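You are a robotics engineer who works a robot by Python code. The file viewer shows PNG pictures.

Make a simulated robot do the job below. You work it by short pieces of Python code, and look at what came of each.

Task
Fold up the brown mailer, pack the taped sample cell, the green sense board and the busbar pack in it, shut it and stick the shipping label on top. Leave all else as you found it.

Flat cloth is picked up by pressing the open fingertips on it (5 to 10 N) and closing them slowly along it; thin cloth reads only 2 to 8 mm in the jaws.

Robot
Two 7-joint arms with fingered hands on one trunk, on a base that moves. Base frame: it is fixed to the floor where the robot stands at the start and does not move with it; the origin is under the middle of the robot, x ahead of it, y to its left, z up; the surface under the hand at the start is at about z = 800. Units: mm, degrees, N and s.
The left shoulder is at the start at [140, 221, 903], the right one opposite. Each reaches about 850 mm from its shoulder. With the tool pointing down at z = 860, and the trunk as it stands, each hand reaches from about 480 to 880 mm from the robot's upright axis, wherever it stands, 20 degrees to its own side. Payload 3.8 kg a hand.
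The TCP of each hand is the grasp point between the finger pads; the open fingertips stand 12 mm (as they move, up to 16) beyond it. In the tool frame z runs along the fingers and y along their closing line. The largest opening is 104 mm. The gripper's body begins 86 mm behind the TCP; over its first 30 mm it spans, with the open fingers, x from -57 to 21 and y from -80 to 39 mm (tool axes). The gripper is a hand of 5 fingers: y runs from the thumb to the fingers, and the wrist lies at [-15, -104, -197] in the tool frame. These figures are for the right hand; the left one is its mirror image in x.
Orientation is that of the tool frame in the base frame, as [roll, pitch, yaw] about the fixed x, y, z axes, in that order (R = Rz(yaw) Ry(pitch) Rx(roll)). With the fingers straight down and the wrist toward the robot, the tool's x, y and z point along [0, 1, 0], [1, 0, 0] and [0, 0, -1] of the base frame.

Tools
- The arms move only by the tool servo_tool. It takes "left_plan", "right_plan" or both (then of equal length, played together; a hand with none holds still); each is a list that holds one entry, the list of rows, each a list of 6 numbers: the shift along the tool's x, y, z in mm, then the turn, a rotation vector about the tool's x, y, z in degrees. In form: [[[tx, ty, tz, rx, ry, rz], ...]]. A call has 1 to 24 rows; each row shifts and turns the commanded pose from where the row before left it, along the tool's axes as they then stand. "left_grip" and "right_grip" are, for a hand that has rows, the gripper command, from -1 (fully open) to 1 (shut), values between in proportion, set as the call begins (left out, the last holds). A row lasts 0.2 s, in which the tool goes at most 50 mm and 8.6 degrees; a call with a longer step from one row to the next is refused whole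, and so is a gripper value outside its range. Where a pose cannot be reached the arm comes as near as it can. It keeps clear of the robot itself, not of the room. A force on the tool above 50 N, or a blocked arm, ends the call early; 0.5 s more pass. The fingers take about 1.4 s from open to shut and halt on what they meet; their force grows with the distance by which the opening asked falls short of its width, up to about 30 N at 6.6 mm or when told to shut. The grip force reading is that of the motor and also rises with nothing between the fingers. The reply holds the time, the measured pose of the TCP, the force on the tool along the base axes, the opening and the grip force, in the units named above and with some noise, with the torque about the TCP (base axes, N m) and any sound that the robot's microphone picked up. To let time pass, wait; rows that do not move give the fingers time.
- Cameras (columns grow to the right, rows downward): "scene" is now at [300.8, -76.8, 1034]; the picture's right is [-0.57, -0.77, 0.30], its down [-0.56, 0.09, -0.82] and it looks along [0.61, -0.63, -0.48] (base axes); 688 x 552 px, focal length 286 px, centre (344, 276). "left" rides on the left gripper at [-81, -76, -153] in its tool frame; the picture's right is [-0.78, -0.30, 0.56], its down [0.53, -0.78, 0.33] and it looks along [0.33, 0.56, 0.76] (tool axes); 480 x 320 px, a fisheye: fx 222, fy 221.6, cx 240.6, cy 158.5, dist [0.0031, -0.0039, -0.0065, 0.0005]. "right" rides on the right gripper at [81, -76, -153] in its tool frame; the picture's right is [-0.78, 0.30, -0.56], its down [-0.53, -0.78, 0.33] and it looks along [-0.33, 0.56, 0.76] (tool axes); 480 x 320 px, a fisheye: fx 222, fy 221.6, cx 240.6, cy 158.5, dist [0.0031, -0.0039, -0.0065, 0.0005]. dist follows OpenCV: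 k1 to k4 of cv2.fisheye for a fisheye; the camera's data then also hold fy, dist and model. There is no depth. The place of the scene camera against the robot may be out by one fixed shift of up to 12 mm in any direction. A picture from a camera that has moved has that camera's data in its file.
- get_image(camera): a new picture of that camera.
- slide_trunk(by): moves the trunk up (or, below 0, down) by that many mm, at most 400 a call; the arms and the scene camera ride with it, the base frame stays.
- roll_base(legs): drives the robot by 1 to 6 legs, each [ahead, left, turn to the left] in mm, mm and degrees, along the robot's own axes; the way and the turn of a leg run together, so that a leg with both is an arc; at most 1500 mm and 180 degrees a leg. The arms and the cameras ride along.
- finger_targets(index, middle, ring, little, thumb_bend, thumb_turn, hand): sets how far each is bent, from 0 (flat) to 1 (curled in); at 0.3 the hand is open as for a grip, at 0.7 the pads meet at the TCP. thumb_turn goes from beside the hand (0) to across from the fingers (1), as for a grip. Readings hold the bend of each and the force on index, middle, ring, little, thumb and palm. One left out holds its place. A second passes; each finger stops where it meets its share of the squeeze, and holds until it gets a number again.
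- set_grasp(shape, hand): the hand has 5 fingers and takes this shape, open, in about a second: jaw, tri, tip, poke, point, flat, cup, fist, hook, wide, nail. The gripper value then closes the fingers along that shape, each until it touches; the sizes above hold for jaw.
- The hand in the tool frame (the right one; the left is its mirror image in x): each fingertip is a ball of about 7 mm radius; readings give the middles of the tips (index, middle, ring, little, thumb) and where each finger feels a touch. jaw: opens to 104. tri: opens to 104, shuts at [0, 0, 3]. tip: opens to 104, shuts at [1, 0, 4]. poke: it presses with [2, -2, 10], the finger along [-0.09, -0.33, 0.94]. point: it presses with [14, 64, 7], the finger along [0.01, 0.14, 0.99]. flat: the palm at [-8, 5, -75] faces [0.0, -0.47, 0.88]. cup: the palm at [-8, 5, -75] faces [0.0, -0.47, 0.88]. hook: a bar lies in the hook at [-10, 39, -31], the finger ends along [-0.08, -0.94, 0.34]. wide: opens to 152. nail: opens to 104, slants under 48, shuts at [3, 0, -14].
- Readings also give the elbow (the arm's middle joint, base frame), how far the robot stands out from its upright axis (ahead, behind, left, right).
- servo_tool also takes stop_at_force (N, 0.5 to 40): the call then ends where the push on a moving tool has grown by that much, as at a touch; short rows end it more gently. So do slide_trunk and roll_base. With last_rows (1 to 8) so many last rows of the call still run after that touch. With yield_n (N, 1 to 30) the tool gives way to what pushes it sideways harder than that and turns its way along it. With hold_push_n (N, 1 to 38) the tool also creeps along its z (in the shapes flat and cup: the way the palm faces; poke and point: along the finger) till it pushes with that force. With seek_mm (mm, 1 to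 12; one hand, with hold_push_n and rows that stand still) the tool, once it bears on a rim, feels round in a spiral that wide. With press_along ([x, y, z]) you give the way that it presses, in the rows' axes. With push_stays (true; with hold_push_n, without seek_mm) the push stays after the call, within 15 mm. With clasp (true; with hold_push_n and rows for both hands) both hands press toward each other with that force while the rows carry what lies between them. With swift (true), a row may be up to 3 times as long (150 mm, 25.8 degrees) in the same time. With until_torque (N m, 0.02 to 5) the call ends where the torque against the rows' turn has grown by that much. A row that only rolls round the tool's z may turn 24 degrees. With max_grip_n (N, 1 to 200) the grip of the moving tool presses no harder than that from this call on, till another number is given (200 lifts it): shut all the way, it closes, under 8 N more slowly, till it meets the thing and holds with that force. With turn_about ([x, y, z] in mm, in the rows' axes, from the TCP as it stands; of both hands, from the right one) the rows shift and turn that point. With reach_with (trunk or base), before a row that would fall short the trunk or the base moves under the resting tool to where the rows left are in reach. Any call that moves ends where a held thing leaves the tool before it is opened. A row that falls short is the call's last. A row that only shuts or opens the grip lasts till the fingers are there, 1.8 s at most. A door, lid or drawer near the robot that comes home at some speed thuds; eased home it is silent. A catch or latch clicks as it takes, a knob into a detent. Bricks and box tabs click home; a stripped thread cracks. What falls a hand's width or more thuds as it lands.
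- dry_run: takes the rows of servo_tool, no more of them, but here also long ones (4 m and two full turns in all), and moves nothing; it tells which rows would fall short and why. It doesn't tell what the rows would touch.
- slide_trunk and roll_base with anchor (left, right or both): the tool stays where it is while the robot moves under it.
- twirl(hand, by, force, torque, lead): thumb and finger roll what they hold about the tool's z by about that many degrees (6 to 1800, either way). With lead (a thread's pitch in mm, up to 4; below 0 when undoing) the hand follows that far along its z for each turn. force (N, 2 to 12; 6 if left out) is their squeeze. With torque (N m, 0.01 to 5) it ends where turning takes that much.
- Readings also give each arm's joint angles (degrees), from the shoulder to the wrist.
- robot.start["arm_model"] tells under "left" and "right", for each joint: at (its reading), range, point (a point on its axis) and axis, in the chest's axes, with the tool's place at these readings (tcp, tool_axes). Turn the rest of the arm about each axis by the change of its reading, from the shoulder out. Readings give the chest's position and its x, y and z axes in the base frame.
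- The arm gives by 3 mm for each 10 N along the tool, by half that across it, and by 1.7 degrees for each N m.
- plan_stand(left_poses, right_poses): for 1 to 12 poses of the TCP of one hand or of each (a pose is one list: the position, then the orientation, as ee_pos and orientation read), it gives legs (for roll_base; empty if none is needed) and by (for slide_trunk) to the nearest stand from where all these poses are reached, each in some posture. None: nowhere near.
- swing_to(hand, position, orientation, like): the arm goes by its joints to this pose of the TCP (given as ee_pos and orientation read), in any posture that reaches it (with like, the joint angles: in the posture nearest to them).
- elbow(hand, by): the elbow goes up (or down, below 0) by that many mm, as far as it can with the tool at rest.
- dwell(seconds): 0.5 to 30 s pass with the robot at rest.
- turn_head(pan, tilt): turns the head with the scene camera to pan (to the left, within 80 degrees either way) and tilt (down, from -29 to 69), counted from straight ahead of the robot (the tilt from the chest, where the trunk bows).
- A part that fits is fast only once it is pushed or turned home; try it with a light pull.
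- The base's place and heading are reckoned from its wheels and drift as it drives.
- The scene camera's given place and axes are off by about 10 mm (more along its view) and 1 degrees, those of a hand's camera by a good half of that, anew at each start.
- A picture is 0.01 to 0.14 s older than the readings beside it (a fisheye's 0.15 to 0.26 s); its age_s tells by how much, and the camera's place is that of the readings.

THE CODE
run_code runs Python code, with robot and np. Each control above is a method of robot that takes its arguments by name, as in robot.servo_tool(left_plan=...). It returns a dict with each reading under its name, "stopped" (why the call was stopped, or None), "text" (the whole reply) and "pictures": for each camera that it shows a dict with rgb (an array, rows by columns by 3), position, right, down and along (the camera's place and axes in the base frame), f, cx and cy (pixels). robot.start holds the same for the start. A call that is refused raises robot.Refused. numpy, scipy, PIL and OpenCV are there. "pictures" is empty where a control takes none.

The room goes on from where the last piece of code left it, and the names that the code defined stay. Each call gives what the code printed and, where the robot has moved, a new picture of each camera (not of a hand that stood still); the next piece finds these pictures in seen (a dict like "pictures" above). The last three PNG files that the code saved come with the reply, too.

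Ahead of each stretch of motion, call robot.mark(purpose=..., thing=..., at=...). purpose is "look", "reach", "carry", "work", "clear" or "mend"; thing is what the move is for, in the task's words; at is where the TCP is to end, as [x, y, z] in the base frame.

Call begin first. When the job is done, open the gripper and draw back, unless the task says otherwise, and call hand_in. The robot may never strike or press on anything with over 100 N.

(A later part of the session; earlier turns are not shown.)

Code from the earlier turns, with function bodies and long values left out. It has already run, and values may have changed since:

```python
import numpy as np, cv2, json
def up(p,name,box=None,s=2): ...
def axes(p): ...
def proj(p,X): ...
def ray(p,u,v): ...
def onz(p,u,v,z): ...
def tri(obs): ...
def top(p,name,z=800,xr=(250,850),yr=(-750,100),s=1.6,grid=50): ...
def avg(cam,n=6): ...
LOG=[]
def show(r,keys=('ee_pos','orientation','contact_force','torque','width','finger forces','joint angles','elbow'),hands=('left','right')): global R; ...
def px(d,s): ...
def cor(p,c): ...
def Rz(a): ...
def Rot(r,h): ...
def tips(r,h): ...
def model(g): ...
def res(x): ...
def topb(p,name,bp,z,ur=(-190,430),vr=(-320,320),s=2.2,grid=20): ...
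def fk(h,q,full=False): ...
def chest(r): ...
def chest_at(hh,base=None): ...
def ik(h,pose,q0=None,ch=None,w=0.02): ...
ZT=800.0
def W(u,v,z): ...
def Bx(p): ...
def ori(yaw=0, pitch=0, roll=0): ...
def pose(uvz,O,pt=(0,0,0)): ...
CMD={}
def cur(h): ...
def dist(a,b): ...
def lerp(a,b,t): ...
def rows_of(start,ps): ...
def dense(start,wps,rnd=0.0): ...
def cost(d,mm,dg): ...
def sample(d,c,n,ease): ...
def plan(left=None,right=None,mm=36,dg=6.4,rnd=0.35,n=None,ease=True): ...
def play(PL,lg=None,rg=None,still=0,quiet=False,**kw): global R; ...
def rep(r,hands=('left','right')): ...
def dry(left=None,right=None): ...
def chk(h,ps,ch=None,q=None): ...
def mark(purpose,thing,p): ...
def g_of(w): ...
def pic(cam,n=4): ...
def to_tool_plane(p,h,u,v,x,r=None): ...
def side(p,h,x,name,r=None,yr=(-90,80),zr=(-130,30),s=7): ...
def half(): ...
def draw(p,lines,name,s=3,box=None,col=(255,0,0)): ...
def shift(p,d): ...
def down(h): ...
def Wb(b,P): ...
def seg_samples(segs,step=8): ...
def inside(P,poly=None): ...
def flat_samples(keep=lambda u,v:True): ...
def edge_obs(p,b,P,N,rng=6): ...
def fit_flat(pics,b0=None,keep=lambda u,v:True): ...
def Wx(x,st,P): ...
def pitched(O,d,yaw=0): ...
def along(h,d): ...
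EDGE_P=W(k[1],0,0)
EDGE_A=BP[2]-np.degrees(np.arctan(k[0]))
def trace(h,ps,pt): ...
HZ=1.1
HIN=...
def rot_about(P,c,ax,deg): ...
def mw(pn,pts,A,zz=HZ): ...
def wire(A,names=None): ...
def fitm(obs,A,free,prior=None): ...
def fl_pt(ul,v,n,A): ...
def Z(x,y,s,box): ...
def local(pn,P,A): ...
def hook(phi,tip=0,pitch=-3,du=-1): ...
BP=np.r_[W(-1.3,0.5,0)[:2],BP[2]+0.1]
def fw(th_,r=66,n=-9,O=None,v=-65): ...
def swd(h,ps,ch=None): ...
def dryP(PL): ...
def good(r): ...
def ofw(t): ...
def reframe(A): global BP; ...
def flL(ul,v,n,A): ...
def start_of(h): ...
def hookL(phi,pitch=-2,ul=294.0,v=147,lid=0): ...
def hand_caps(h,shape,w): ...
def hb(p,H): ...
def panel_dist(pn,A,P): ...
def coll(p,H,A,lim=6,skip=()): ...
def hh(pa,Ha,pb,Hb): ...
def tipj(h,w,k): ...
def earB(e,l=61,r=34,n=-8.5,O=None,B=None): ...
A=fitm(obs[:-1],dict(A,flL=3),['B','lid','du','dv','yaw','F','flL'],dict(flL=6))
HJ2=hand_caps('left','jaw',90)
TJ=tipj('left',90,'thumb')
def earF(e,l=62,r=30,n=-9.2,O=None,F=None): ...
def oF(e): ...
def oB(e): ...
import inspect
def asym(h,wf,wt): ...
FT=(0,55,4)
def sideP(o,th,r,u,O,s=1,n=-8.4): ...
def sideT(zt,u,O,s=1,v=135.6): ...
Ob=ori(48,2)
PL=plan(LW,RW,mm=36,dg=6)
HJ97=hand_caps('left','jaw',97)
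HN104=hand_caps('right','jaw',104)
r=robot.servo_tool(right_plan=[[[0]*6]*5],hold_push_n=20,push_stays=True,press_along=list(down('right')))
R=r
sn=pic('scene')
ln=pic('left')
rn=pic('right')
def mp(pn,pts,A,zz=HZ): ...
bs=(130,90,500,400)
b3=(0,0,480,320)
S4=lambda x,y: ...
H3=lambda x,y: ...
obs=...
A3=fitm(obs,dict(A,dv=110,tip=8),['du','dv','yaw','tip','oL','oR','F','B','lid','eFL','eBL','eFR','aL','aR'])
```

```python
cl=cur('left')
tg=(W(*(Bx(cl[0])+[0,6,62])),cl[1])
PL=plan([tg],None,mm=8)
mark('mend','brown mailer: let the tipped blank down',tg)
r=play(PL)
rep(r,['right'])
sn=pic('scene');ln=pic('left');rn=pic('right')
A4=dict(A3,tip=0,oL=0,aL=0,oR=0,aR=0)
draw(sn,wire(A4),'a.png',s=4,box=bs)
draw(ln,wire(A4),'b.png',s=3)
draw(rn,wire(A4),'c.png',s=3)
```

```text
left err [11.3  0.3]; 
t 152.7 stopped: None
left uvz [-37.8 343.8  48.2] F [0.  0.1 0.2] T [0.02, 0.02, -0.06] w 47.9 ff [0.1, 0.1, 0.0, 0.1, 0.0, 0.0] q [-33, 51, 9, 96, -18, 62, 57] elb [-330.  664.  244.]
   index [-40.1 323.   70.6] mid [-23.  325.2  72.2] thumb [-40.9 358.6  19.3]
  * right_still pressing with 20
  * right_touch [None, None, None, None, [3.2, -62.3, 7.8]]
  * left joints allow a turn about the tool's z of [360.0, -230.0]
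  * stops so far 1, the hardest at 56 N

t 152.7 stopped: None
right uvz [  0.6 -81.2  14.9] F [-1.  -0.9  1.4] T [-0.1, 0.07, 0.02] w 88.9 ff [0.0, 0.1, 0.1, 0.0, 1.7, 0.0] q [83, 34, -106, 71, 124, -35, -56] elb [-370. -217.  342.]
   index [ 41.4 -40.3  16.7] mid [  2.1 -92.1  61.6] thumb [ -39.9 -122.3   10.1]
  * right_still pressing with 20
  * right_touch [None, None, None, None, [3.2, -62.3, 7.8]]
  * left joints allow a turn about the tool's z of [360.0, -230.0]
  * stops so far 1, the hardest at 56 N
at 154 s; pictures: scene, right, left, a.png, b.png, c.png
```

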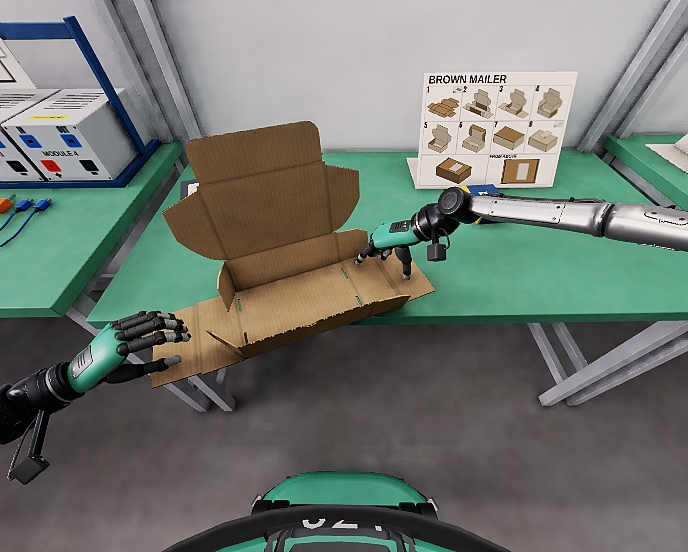

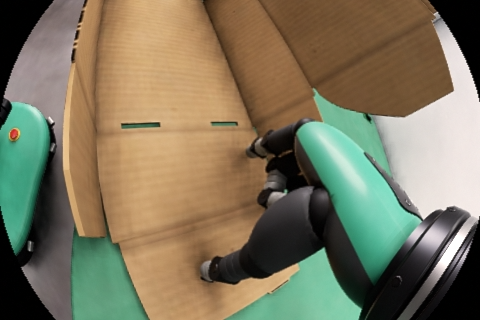

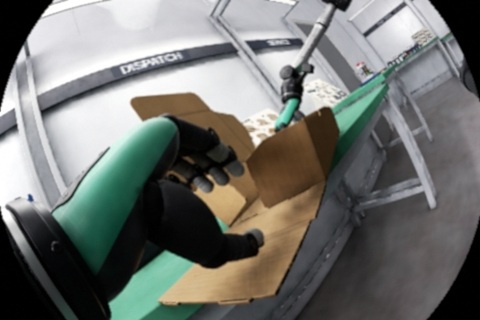

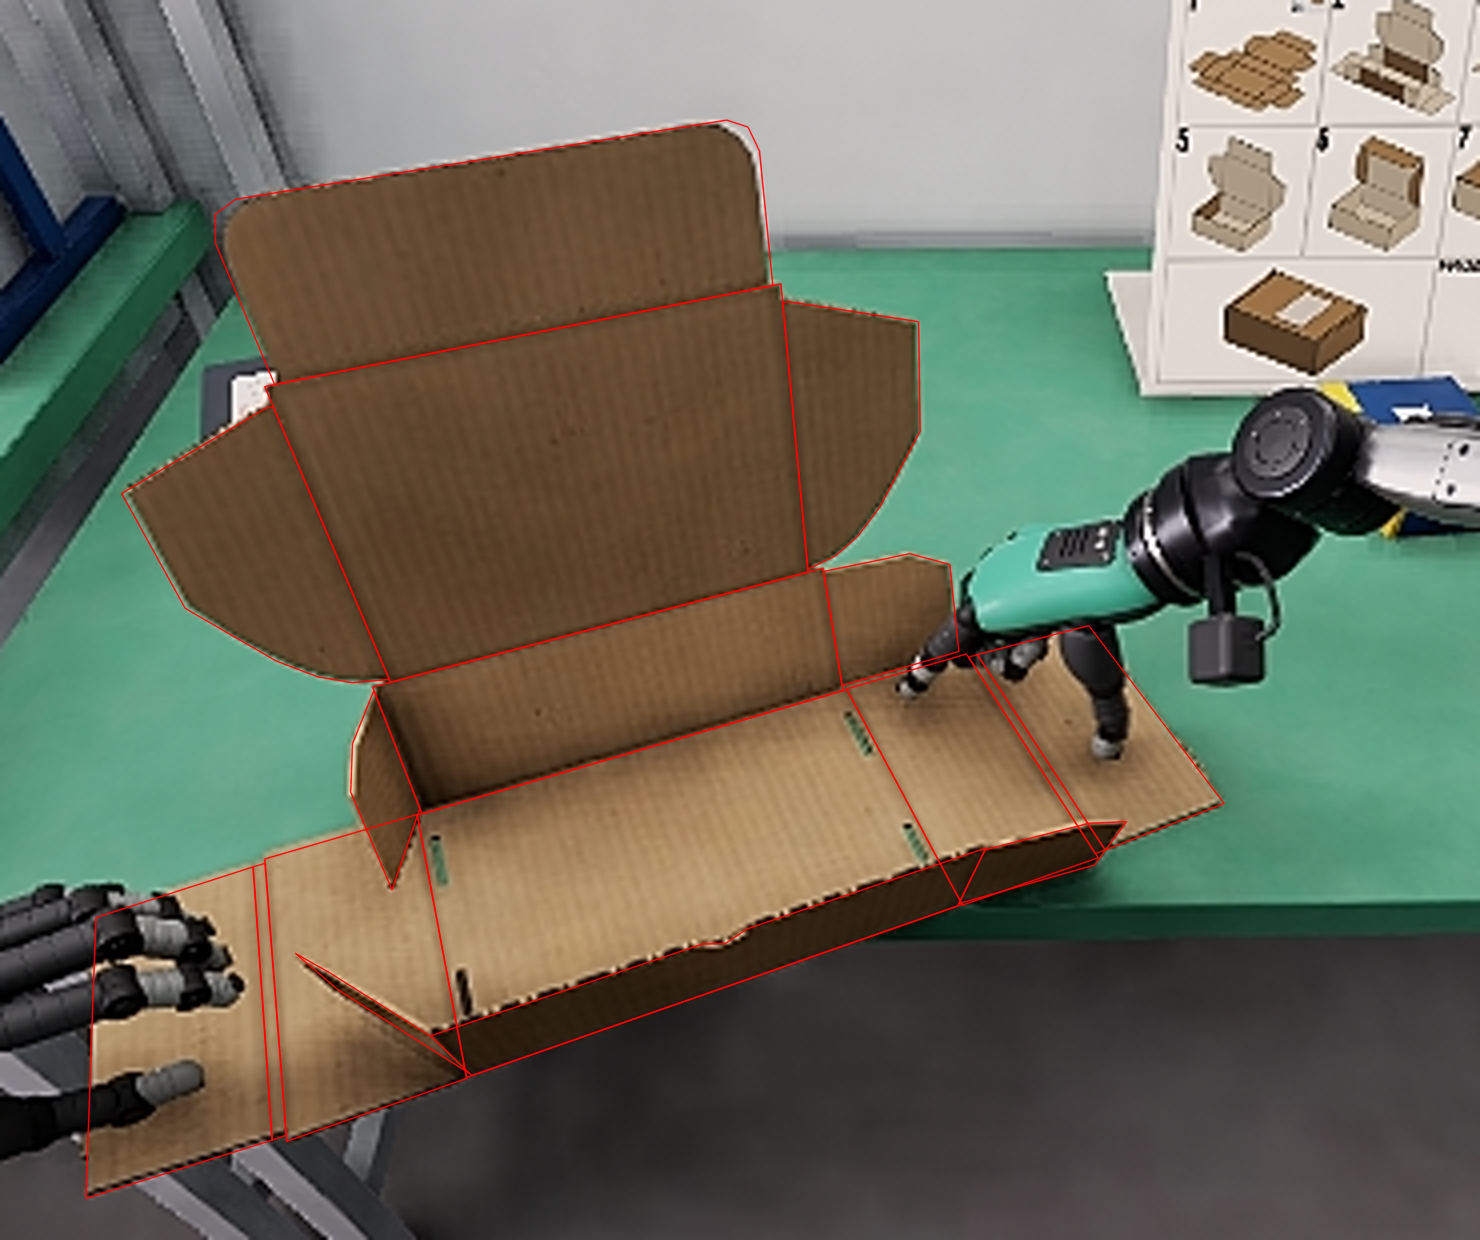

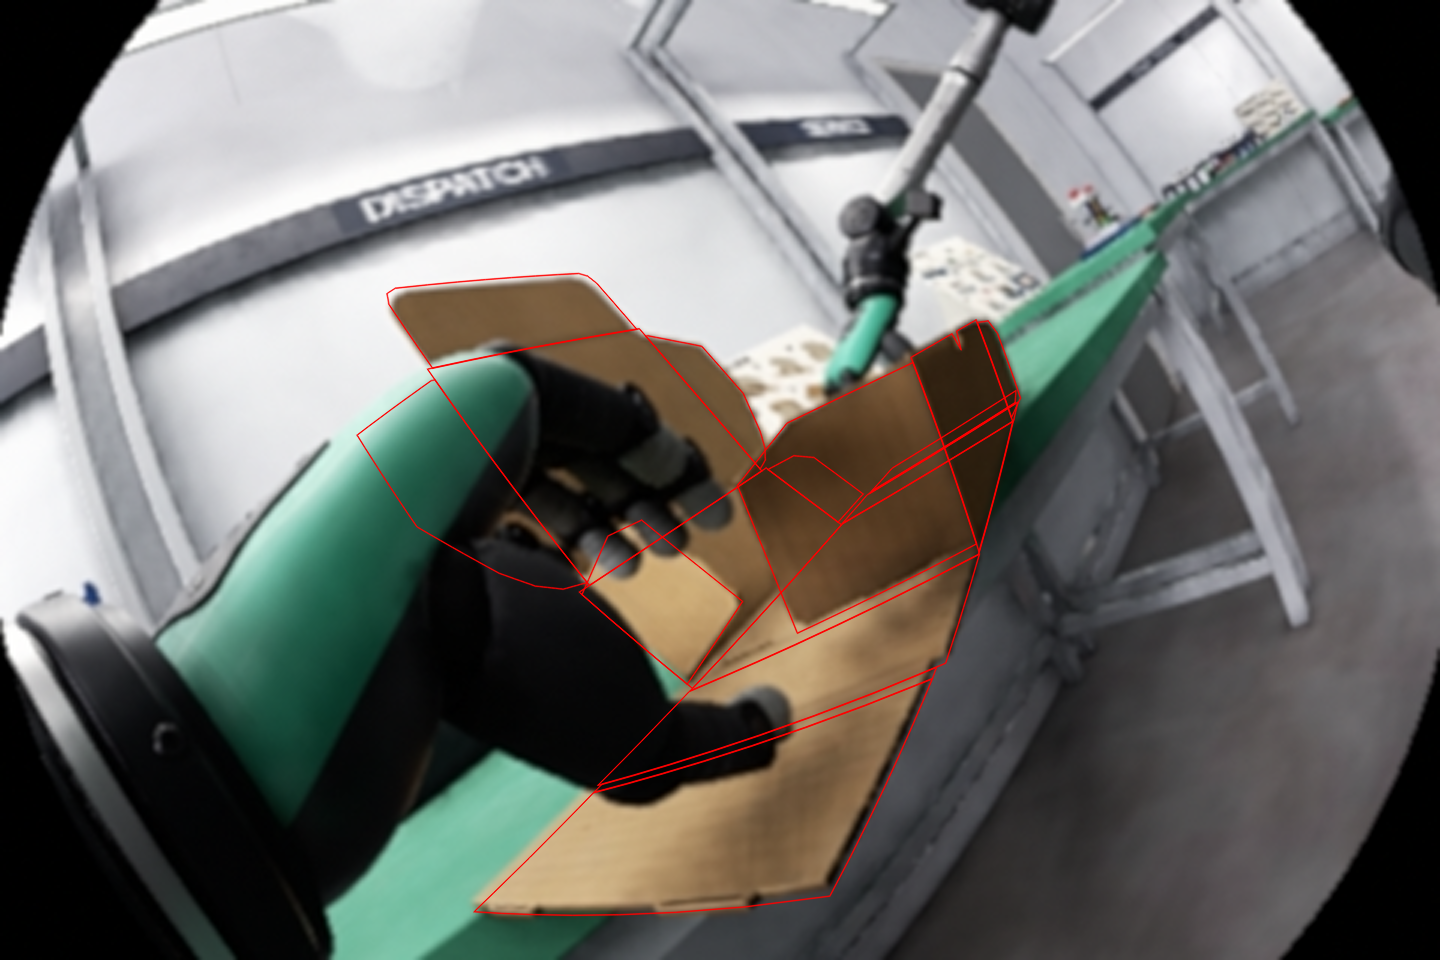

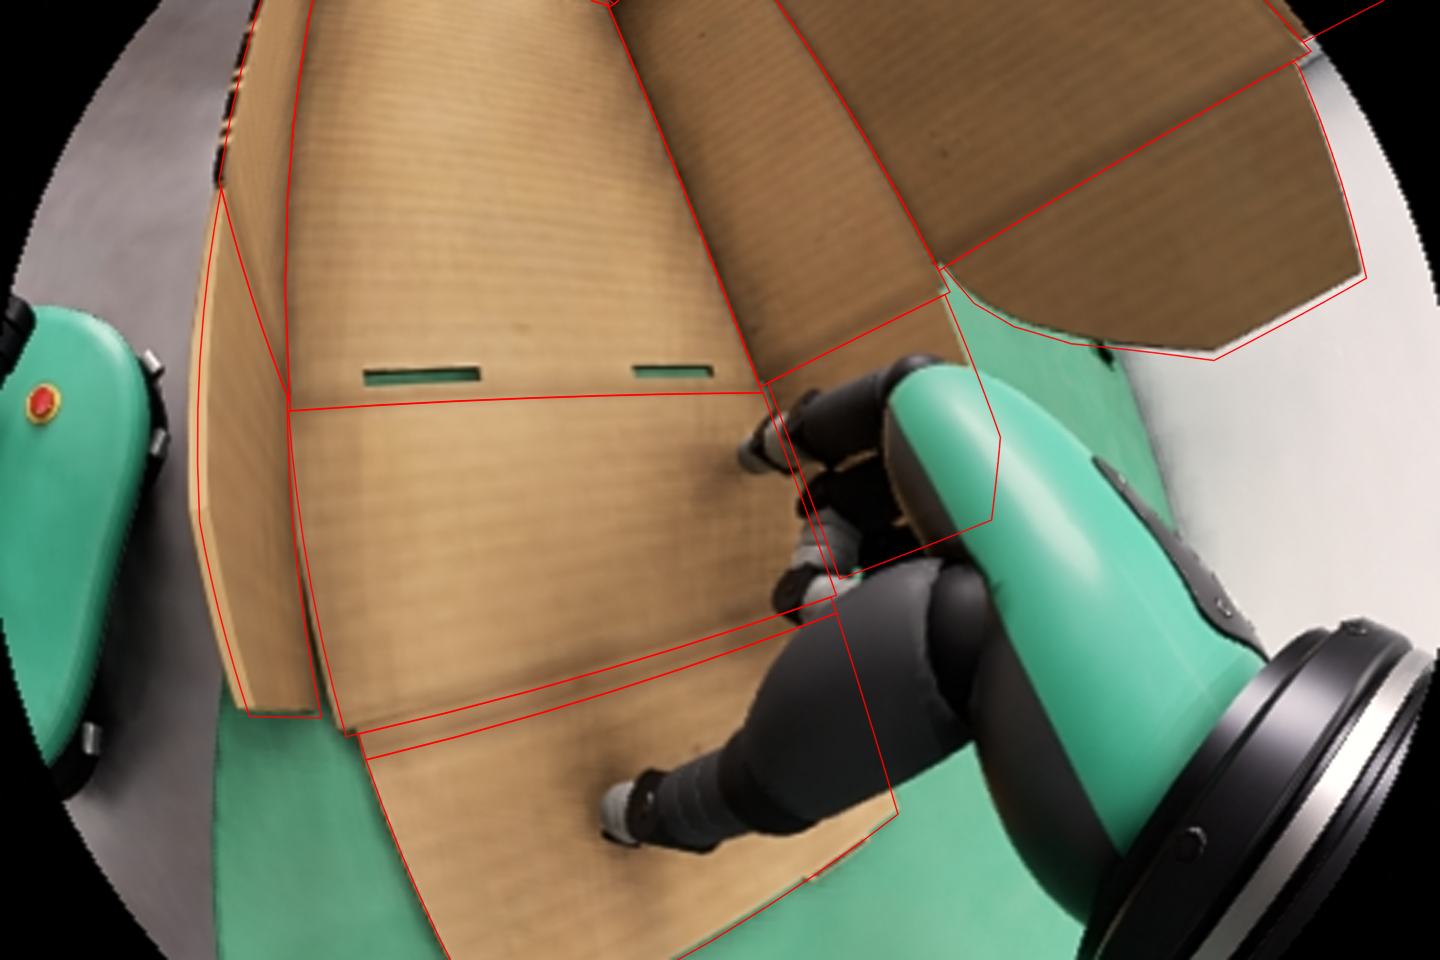

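```python
A=dict(A4);reframe(A);A.update(F=76,B=68.5,eFL=51,eBL=79);print(BP)
def edge_u(v):
    e=Bx(np.r_[EDGE_P[:2],ZT]);n=Rz(EDGE_A-BP[2])[:,0];return e[0]-(v-e[1])*n[1]/n[0]
print([(v,round(edge_u(v))) for v in(-288,-126,0,126,206,288)])
Ob=ori(48,1)
c=cur('right');cl=cur('left');print(Bx(c[0]),Bx(cl[0]))
hb1=pose((10,-64,19),Ob)
RW=[shift(c,(0,0,20)),pose((10,-190,42),Ob),pose((10,-80,42),Ob),pose((10,-64,32),Ob),hb1]
oF2=lambda e:ori(-68-32*(e-40)/98,36)
pre=earF(30,l=62,r=40,O=oF2(40),F=76)
LW=[pose((-46,222,44),ori(-74,42),TJ),pre]
PL=plan(LW,RW,mm=24,dg=6)
for a,b in zip(PL['left'],PL['right']): print(Bx(a[0]).round(0),coll(a,HJ2,A,lim=10),'/',coll(a,hand_caps('left','jaw',48),A,lim=10),'|',Bx(b[0]).round(0),coll(b,HN104,A,lim=8))
dryP(PL)
```

```text
[ 245.45 -366.76   12.93]
[(-288, -145), (-126, -83), (0, -36), (126, 12), (206, 43), (288, 74)]
[  15.91 -200.48   14.9 ] [-42.41 222.27  48.2 ]
[-41. 217.  53.] iL-thumbT:-0 /  | [  16. -200.   31.] eBR-littleT:5
[-40. 209.  60.] iL-thumbT:8 / eFL-indexT:7 | [  11. -187.   41.] 
[-38. 201.  68.]  / eFL-indexT:6 | [  10. -163.   42.] 
[-37. 190.  76.]  /  | [  10. -136.   42.] 
[-40. 175.  80.]  /  | [  10. -109.   42.] 
[-46. 163.  80.]  /  | [ 10. -85.  41.] 
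[-50. 153.  79.]  / eFL-thumbT:8 | [ 10. -67.  34.] 
[-53. 144.  78.]  / eFL-thumbT:4 | [ 10. -64.  19.] base-indexT:7 base-middleT:7 base-thumbT:6 B-littleT:4 table-thumbT:8
8 rows; every row is in reach
left shoulder-wrist 332 446; right shoulder-wrist 502 532;
at 156 s; pictures: scene
```

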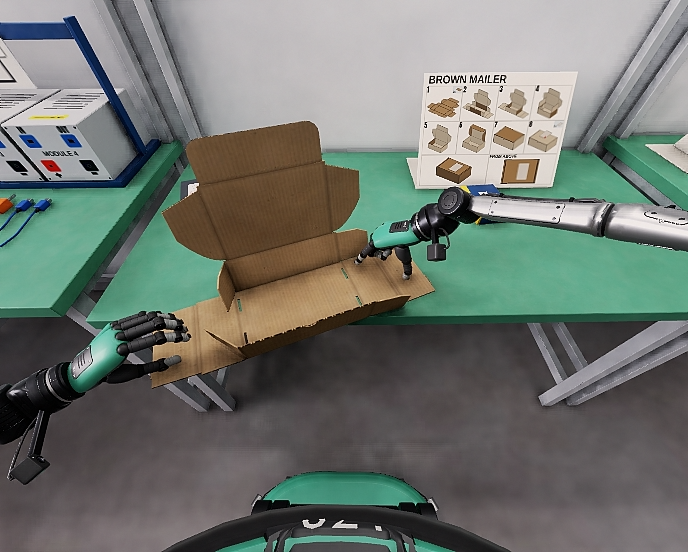

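```python
LW=[shift(cl,(0,0,30)),pose((-48,215,48),ori(-73,39),TJ),pre]
PL=plan(LW,RW,mm=24,dg=6)
for a,b in zip(PL['left'],PL['right']): print(Bx(a[0]).round(0),coll(a,HJ2,A,lim=10),'/',coll(a,hand_caps('left','jaw',70),A,lim=10))
mark('mend','brown mailer: front left ear, and hold on the base',PL['left'][-1])
r=play(PL,lg=g_of(90))
def press(h,n,rows=5,**kw):
    global R
    r=robot.servo_tool(**{h+'_plan':[[[0]*6]*rows]},hold_push_n=n,push_stays=True,press_along=[float(x) for x in down(h)],**kw);R=r;LOG.append(r);CMD.pop(h,None);rep(r,[h]);return r
if not r['stopped']:
    mark('work','brown mailer: hold the base down',pose((10,-64,10),Ob))
    r=press('right',20)
sn=pic('scene');ln=pic('left')
draw(sn,wire(A),'a.png',s=4,box=bs)
draw(ln,wire(A),'b.png',s=3)
```

```text
[-42. 222.  60.] iL-thumbT:5 / 
[-42. 221.  73.]  / 
[-41. 210.  79.]  / 
[-39. 197.  81.]  / 
[-38. 183.  82.]  / 
[-42. 167.  82.]  / 
[-48. 154.  80.]  / 
[-53. 144.  78.]  / 
left err [2.8 0.4]; right err [2.7 0.5]; 
t 158.0 stopped: None
left uvz [-54.7 145.5  76.3] F [0.1 0.6 1. ] T [-0.02, 0.0, -0.01] w 90.3 ff [0.0, 0.0, 0.1, 0.1, 0.1, 0.0] q [-48, 66, 15, 126, -25, 16, 71] elb [-318.  556.  313.]
   index [-44.  101.6 103.8] mid [-27.8 108.7 103.7] thumb [-70.3 184.1  42.7]
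right uvz [  7.8 -63.   18. ] F [ 0.  -0.3  0.5] T [-0.02, -0.02, 0.01] w 93.9 ff [0.0, 0.0, 0.0, 0.0, 0.0, 0.0] q [94, 20, -121, 82, 111, -22, -24] elb [-290. -308.  381.]
   index [ 46.8 -20.4  17.7] mid [ 11.2 -72.8  64.9] thumb [ -31.7 -106.8   13.8]
  * left joints allow a turn about the tool's z of [230.0, -70.0]
  * right joints allow a turn about the tool's z of [0.0, -70.0]
  * stops so far 1, the hardest at 56 N

t 159.6 stopped: None
right uvz [ 10.3 -61.8  10.4] F [-1.1  1.7 19.1] T [-0.57, 0.32, -0.03] w 103.5 ff [4.4, 0.0, 0.0, 0.0, 14.9, 0.0] q [92, 19, -121, 80, 110, -22, -23] elb [-287. -300.  374.]
   index [ 49.5 -19.3   9.3] mid [ 14.  -71.1  57.4] thumb [ -31.2 -107.4    9.6]
  * left_mean force [0.13, -0.04, -0.02]
  * right_mean force [-0.45, 0.82, 11.63]
  * right_still pressing with 20
  * right_touch [[-0.3, 57.6, 6.6], None, None, None, [0.1, -62.3, 5.7]]
  * right joints allow a turn about the tool's z of [0.0, -60.0]
  * stops so far 1, the hardest at 56 N
at 160 s; pictures: scene, right, left, a.png, b.png
```

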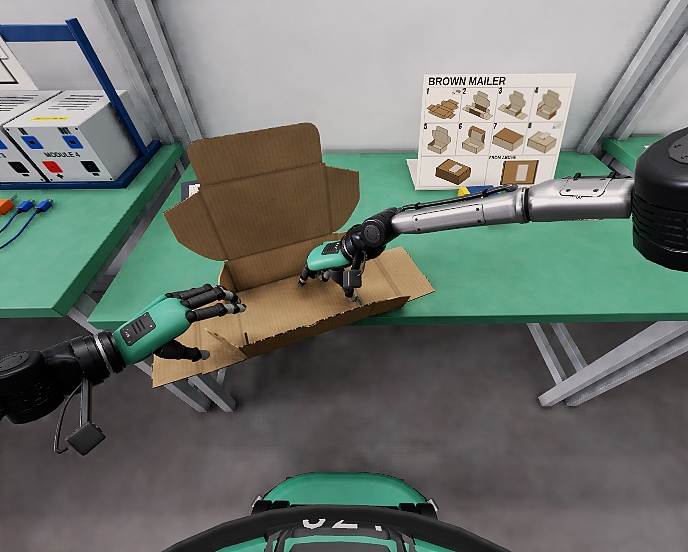

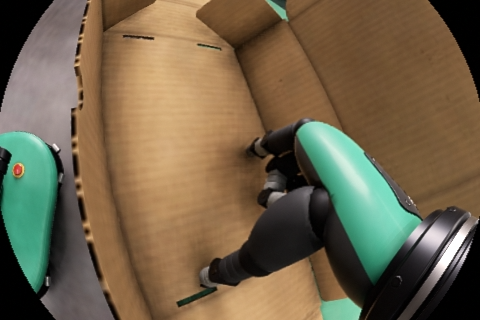

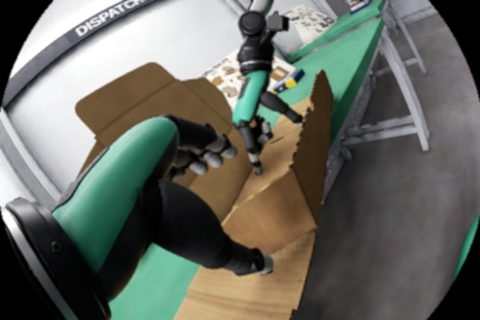

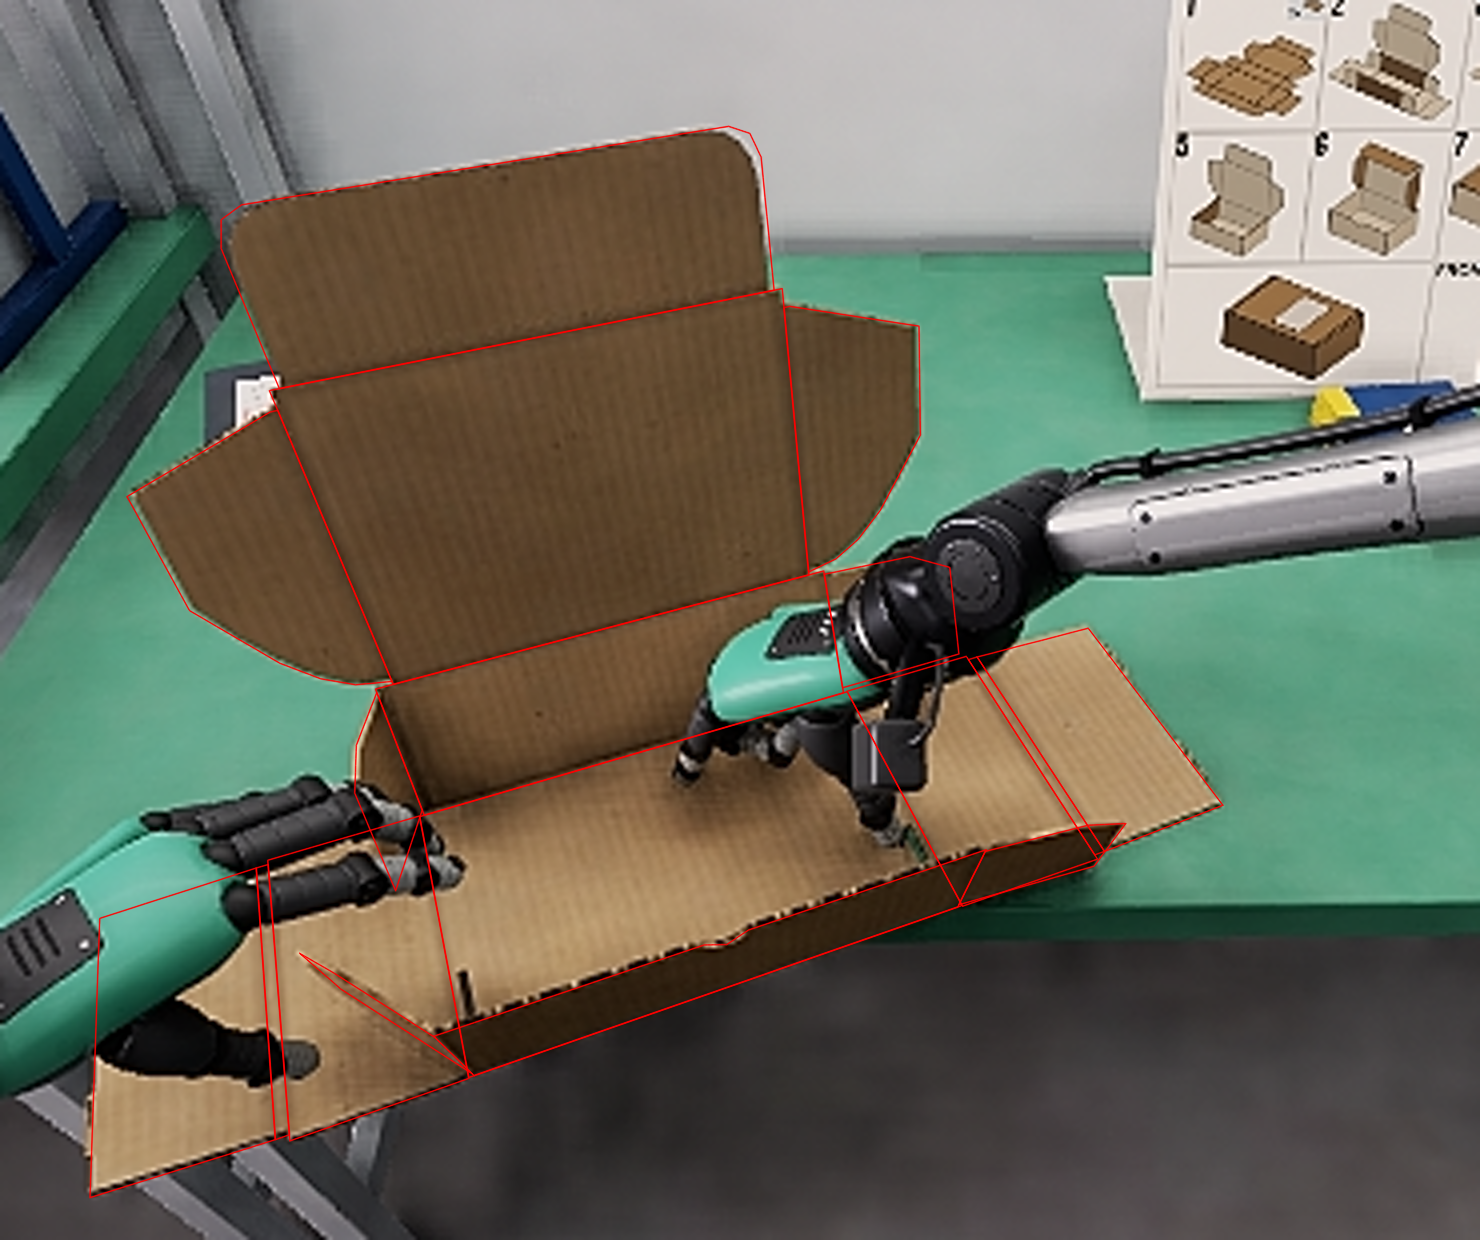

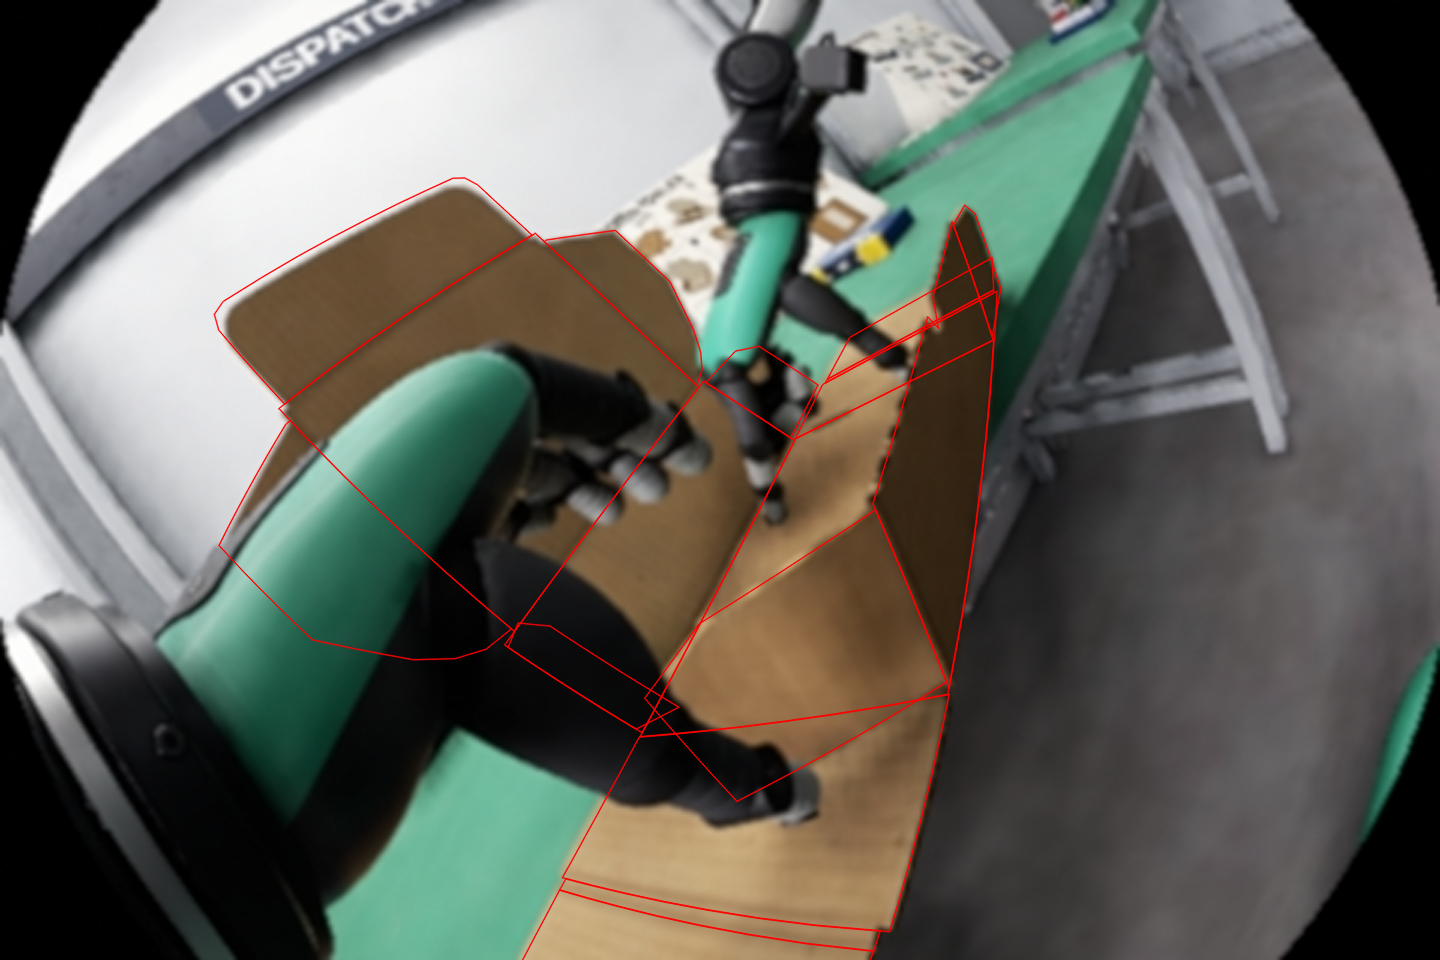

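```python
es=np.linspace(48,138,8)
FP=[earF(e,l=62,r=39-10*(e-48)/90,O=oF2(e),F=77) for e in es]
es2=np.linspace(128,62,7)
FB=[earF(e,l=62,r=29-3*(138-e)/76,O=oF2(138-(138-e)*0.55),F=79) for e in es2]
print(hh(FP[-1],HJ2,cur('right'),HN104))
P1=plan(FP,None,mm=18,dg=5)['left']
P2=sample(dense(P1[-1],FB,0.35),cost(dense(P1[-1],FB,0.35),9,3),10,True)
PL={'left':list(P1)+[P1[-1]]+list(P2)}
print(len(PL['left']));dryP(PL)
mark('mend','brown mailer: fold front left ear again',FB[-1])
r=play(PL)
sn=pic('scene');ln=pic('left')
A.update(eFL=80,F=74)
draw(sn,wire(A),'a.png',s=4,box=bs)
draw(ln,wire(A),'b.png',s=3)
```

```text
littleT/palm:37
19
19 rows; every row is in reach
left shoulder-wrist 341 428; 
left err [2.7 0.2]; 
t 164.7 stopped: None
left uvz [-32.3 119.3  70.7] F [-0.7 -0.4  0. ] T [0.0, -0.01, 0.0] w 89.6 ff [0.0, 0.0, 0.1, 0.0, 0.0, 0.0] q [-6, 74, -21, 111, -25, 34, 74] elb [-238.  534.  307.]
   index [-35.7  74.4  98.5] mid [-18.2  76.1  98.4] thumb [-35.1 160.6  36.9]
  * right_still pressing with 20
  * right_touch [[2.5, 59.4, 9.7], None, None, None, [2.4, -67.5, 5.9]]
  * left joints allow a turn about the tool's z of [250.0, -200.0]
  * stops so far 1, the hardest at 56 N
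at 165 s; pictures: scene, right, left, a.png, b.png
```

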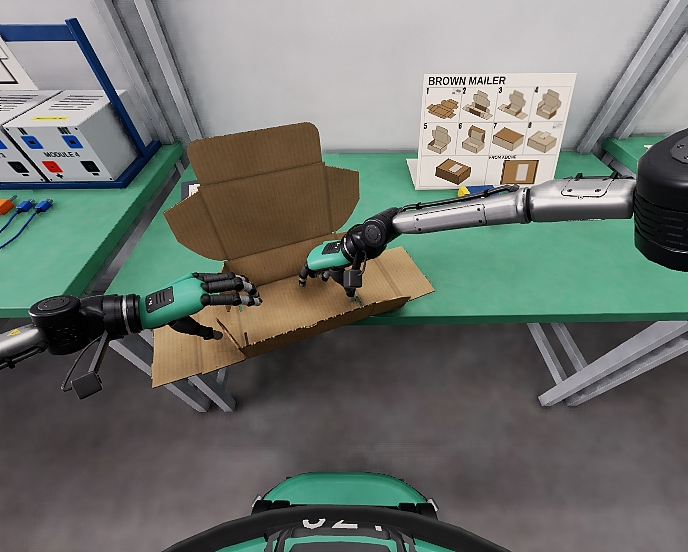

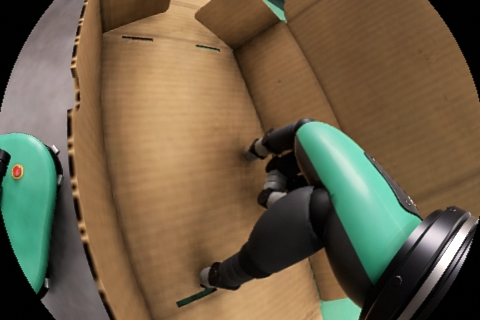

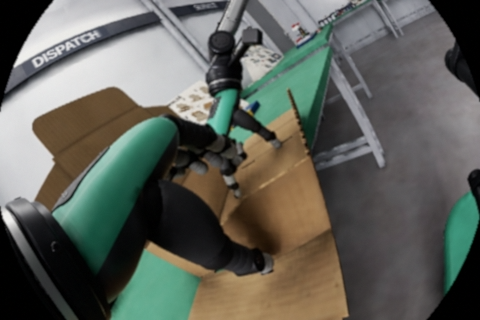

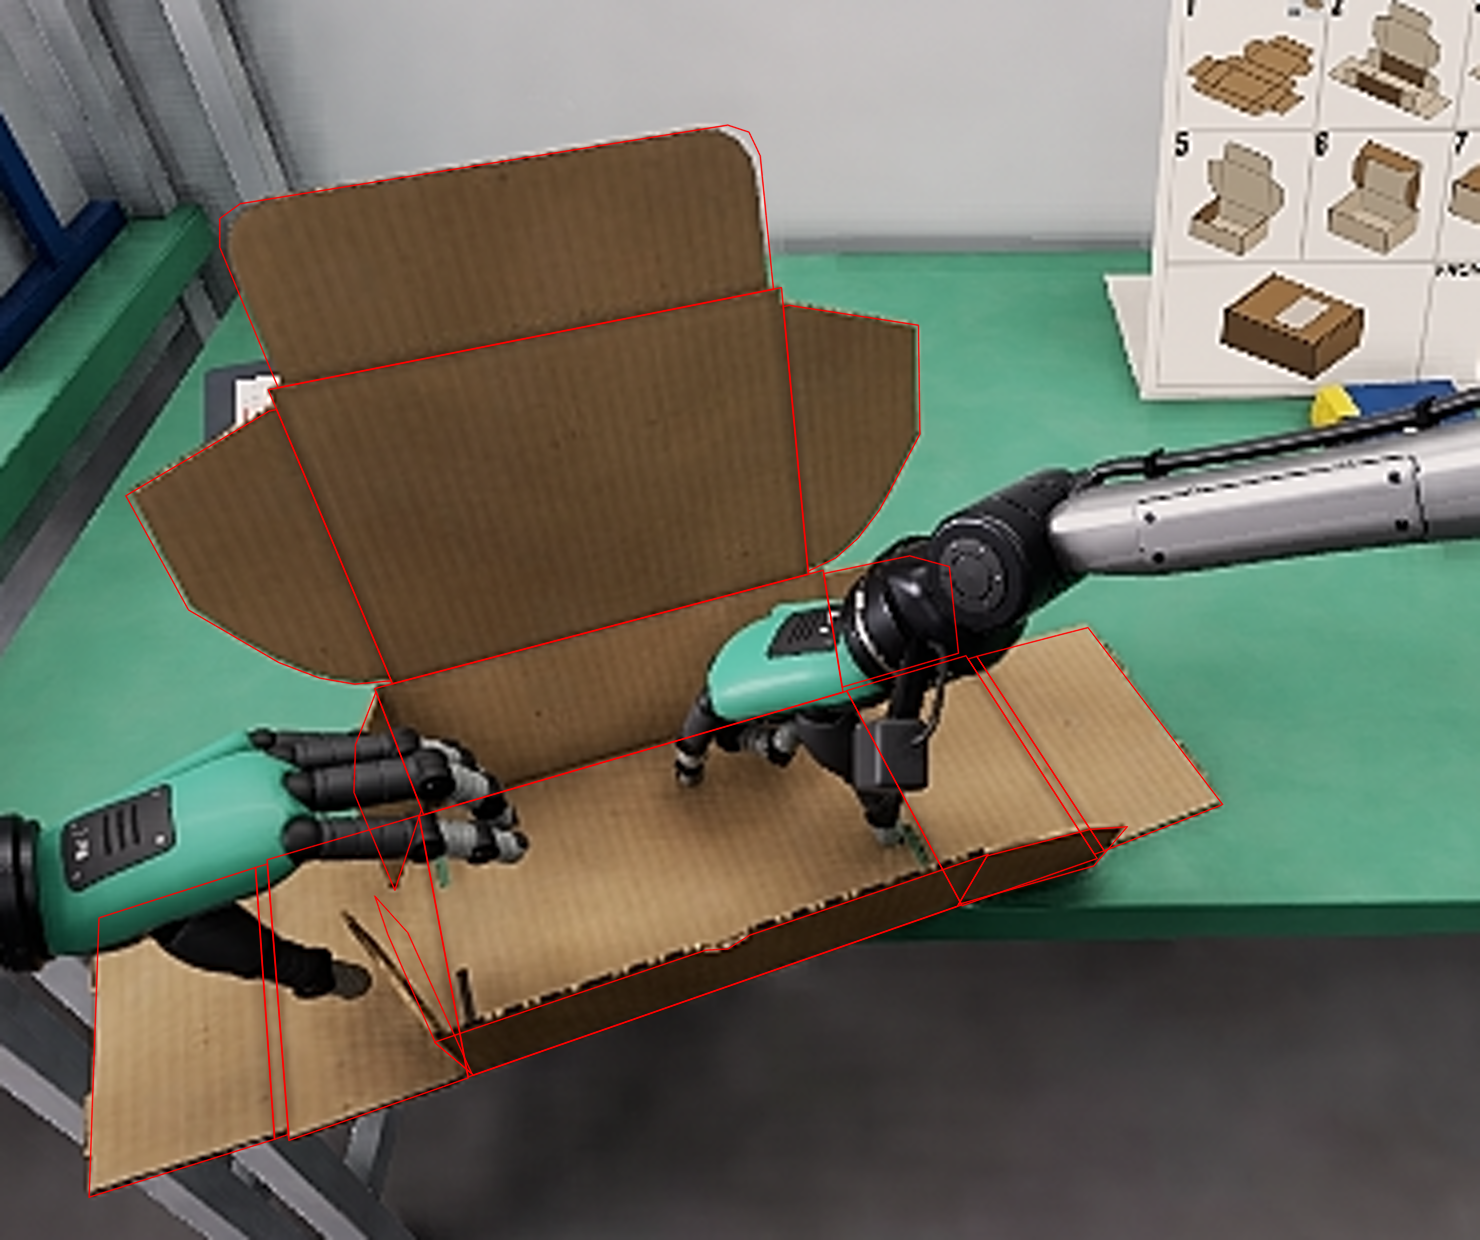

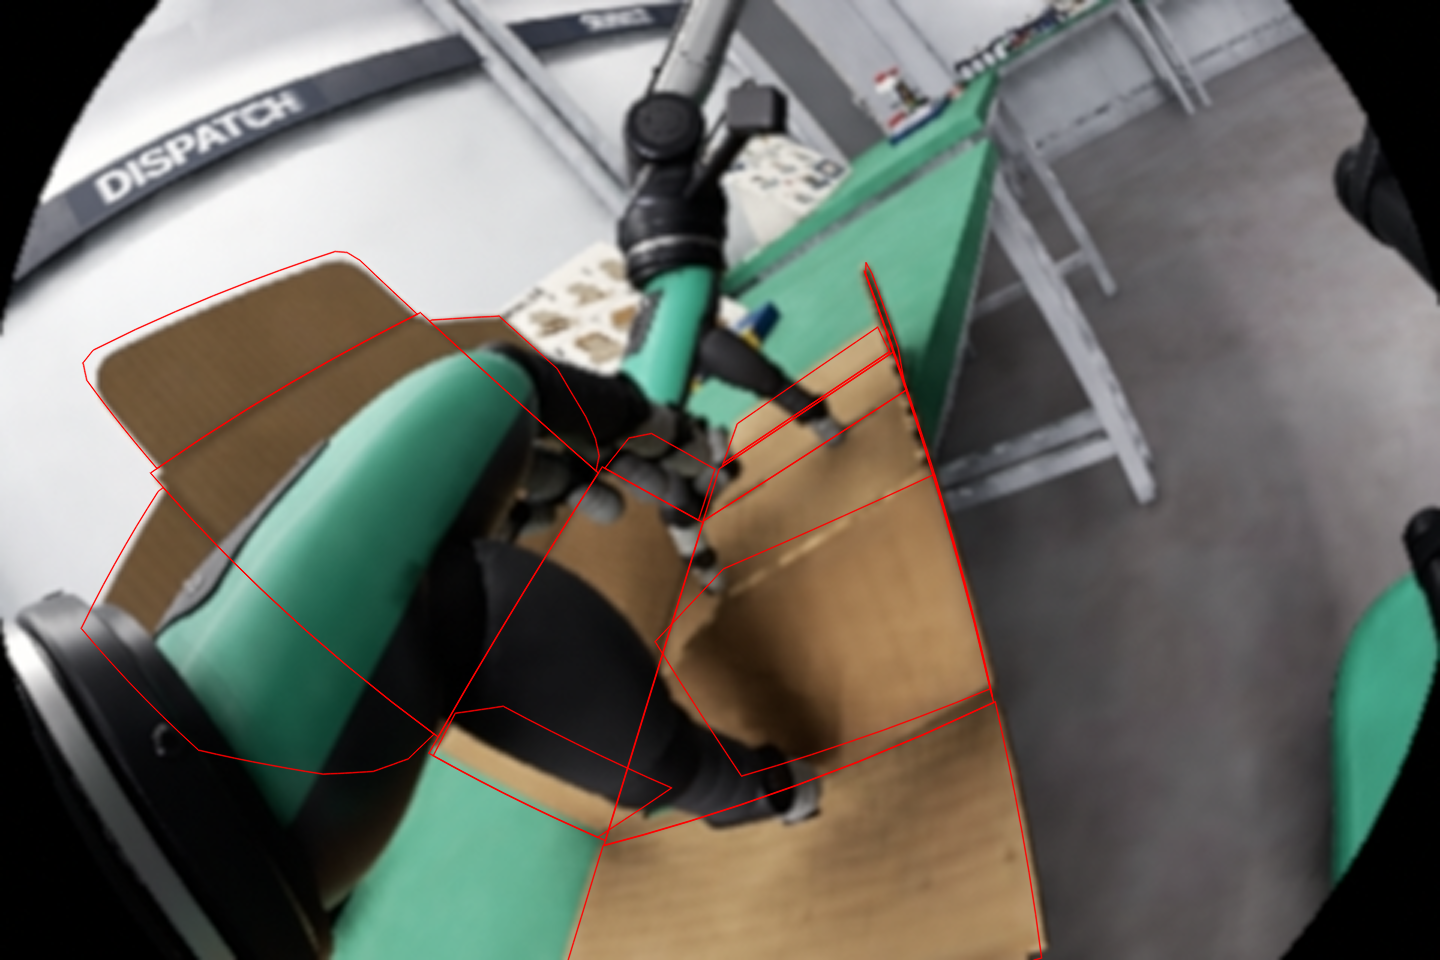

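```python
A.update(eFL=69,F=74)
seq=[(0,0,57,-12,-78,52,-26),(10,8,57,-12,-80,52,-20),(25,12,57,-12,-82,52,-14),(45,12,58,-12,-85,50,-8.4),(68,12,59,-11,-88,50,-8.4),(90,12,60,-10,-90,50,-8.4),(91,30,57,-10,-90,50,-8.4)]
ps=[sideP(o,th,r_,u,ori(yw,pt),n=n) for o,th,r_,u,yw,pt,n in seq]+[sideT(zt,-10,ori(-90,pt)) for zt,pt in[(68,50),(64,38),(60,25),(56,12),(53,0)]]
cl=cur('left')
LW=[shift(cl,(0,0,20)),pose((-26,170,122),ori(-86,40),FT),pose((-14,280,78),ori(-80,48),FT),pose((-12,314,25),ori(-78,52),FT),pose((-12,310,-24),ori(-78,52),FT),ps[0]]
PL=plan(LW,None,mm=34,dg=6)
for a in PL['left']: print(Bx(a[0]+a[1]@FT).round(0),coll(a,HJ97,A,lim=12))
dryP(PL)
chk('left',[PL['left'][3],PL['left'][6]]+ps)
print(Bx(onz(sn,61,314,ZT)) if 'onz' in globals() else '', Bx(onz(sn,88,321,ZT)))
```

```text
[-29.  82. 118.] 
[-28. 110. 121.] 
[-27. 143. 121.] 
[-24. 181. 116.] 
[-20. 221. 101.] 
[-16. 262.  84.] 
[-13. 294.  56.] 
[-12. 311.  24.] 
[-12. 311.  -8.] 
[-12. 293. -24.] 
[-12. 269. -25.] iL-index:3 iL-indexT:9 iL-little:8 iL-littleT:6 iL-middle:5 iL-middleT:9 iL-ring:5 iL-ringT:6
11 rows; every row is in reach
left shoulder-wrist 393 588; 
left err 0.0 [ -3.  96. -40. 104.  19.  53.  38.] elb [-222.  542.  409.] wr [-31. 433. 163.]
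left err 0.0 [ -7.  81. -43.  75.  19.  77.  34.] elb [-240.  542.  332.] wr [-47. 549.  65.]
left err 0.0 [  5.  61. -48.  54.   8.  81.  35.] elb [-243.  498.  239.] wr [-51. 523. -27.]
left err 0.0 [  2.  69. -47.  64.  11.  79.  36.] elb [-241.  520.  275.] wr [-42. 526.  13.]
left err 0.0 [  0.  78. -46.  76.  15.  76.  36.] elb [-236.  535.  318.] wr [-33. 514.  59.]
left err 0.0 [  1.  86. -45.  88.  17.  69.  38.] elb [-228.  542.  361.] wr [-19. 482. 113.]
left err 0.0 [  5.  87. -42.  96.  13.  62.  44.] elb [-224.  541.  365.] wr [ -5. 433. 145.]
left err 0.0 [ 11.  81. -42.  99.   5.  55.  51.] elb [-220.  533.  338.] wr [  5. 378. 154.]
left err 0.0 [ 13.  77. -43.  99.   2.  52.  53.] elb [-217.  527.  321.] wr [  5. 358. 147.]
left err 0.0 [ 14.  73. -44.  96.  -1.  52.  53.] elb [-216.  519.  301.] wr [  5. 348. 126.]
left err 0.0 [ 20.  77. -48. 103. -13.  41.  66.] elb [-210.  524.  324.] wr [  5. 332. 165.]
left err 0.0 [ 30.  79. -54. 108. -37.  35.  90.] elb [-202.  522.  337.] wr [  5. 304. 202.]
left err 0.0 [ 40.  77. -59. 112. -67.  38. 121.] elb [-189.  513.  335.] wr [  5. 268. 233.]
left err 0.0 [ 47.  72. -61. 113. -87.  48. 141.] elb [-172.  496.  325.] wr [  5. 228. 253.]
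[162.56 470.51   0.  ] [122.2  415.18   0.  ]
at 167 s; pictures: scene
```

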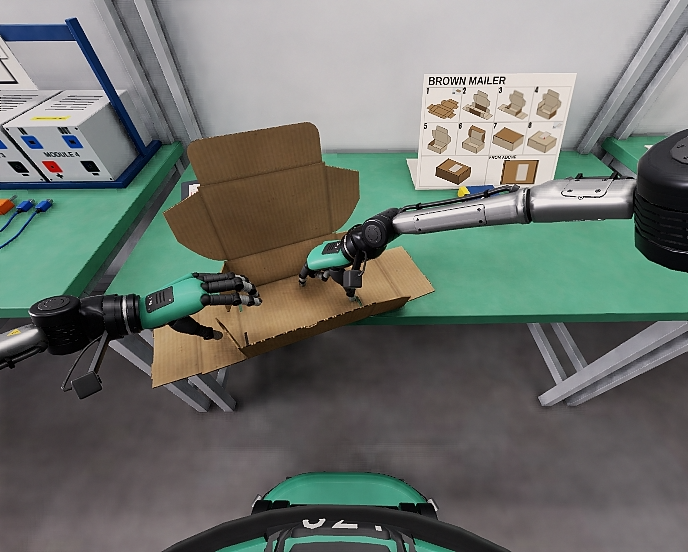

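```python
mark('reach','brown mailer: under the left side flap',PL['left'][-1])
r=play(PL,lg=g_of(97))
if not r['stopped']:
    r=robot.finger_targets(thumb_bend=0.67,hand='left');R=r;rep(r,['left']);print(r['left_fingertips'],r['left_bend'])
sn=pic('scene');ln=pic('left')
draw(sn,wire(A),'a.png',s=4,box=(80,90,450,430))
draw(ln,wire(A),'b.png',s=3)
```

```text
left err [3.9 0.3]; 
t 170.2 stopped: None
left uvz [-20.9 304.5 -69.4] F [-0.5  0.4 -0.2] T [0.01, 0.0, -0.02] w 96.3 ff [0.0, 0.2, 0.0, 0.1, 0.1, 0.1] q [-7, 49, -13, 54, -19, 83, 47] elb [-283.  483.  201.]
   index [-19.  266.9 -28.1] mid [ -2.  270.4 -27.1] thumb [ -28.6  336.4 -115.5]
  * right_still pressing with 20
  * right_touch [[2.9, 58.5, 8.9], None, None, None, [2.9, -68.0, 6.3]]
  * left joints allow a turn about the tool's z of [200.0, -270.0]
  * stops so far 1, the hardest at 56 N

t 171.3 stopped: None
left uvz [-20.9 304.9 -69.1] F [ 0.6  0.9 -0.3] T [0.01, 0.04, -0.02] w 54.7 ff [0.1, 0.2, 0.0, 0.0, 0.0, 0.0] q [-7, 49, -13, 54, -19, 83, 47] elb [-283.  483.  201.]
   index [-19.1 267.2 -27.8] mid [ -2.1 270.7 -26.8] thumb [-27.4 310.  -82.3]
  * left_mean force [0.01, 0.16, -0.26]
  * right_mean force [-1.17, -1.72, 21.07]
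  * right_still pressing with 20
  * right_touch [[2.5, 57.6, 9.0], None, None, None, [3.0, -69.1, 6.1]]
  * stops so far 1, the hardest at 56 N
[[-6.3, 55.4, 3.8], [11.1, 56.4, 3.3], [27.9, 56.5, 0.4], [42.9, 53.0, -17.0], [-5.3, -14.4, 3.1]] [0.33, 0.33, 0.33, 0.34, 0.67, 0.98]
at 172 s; pictures: scene, left, a.png, b.png
```

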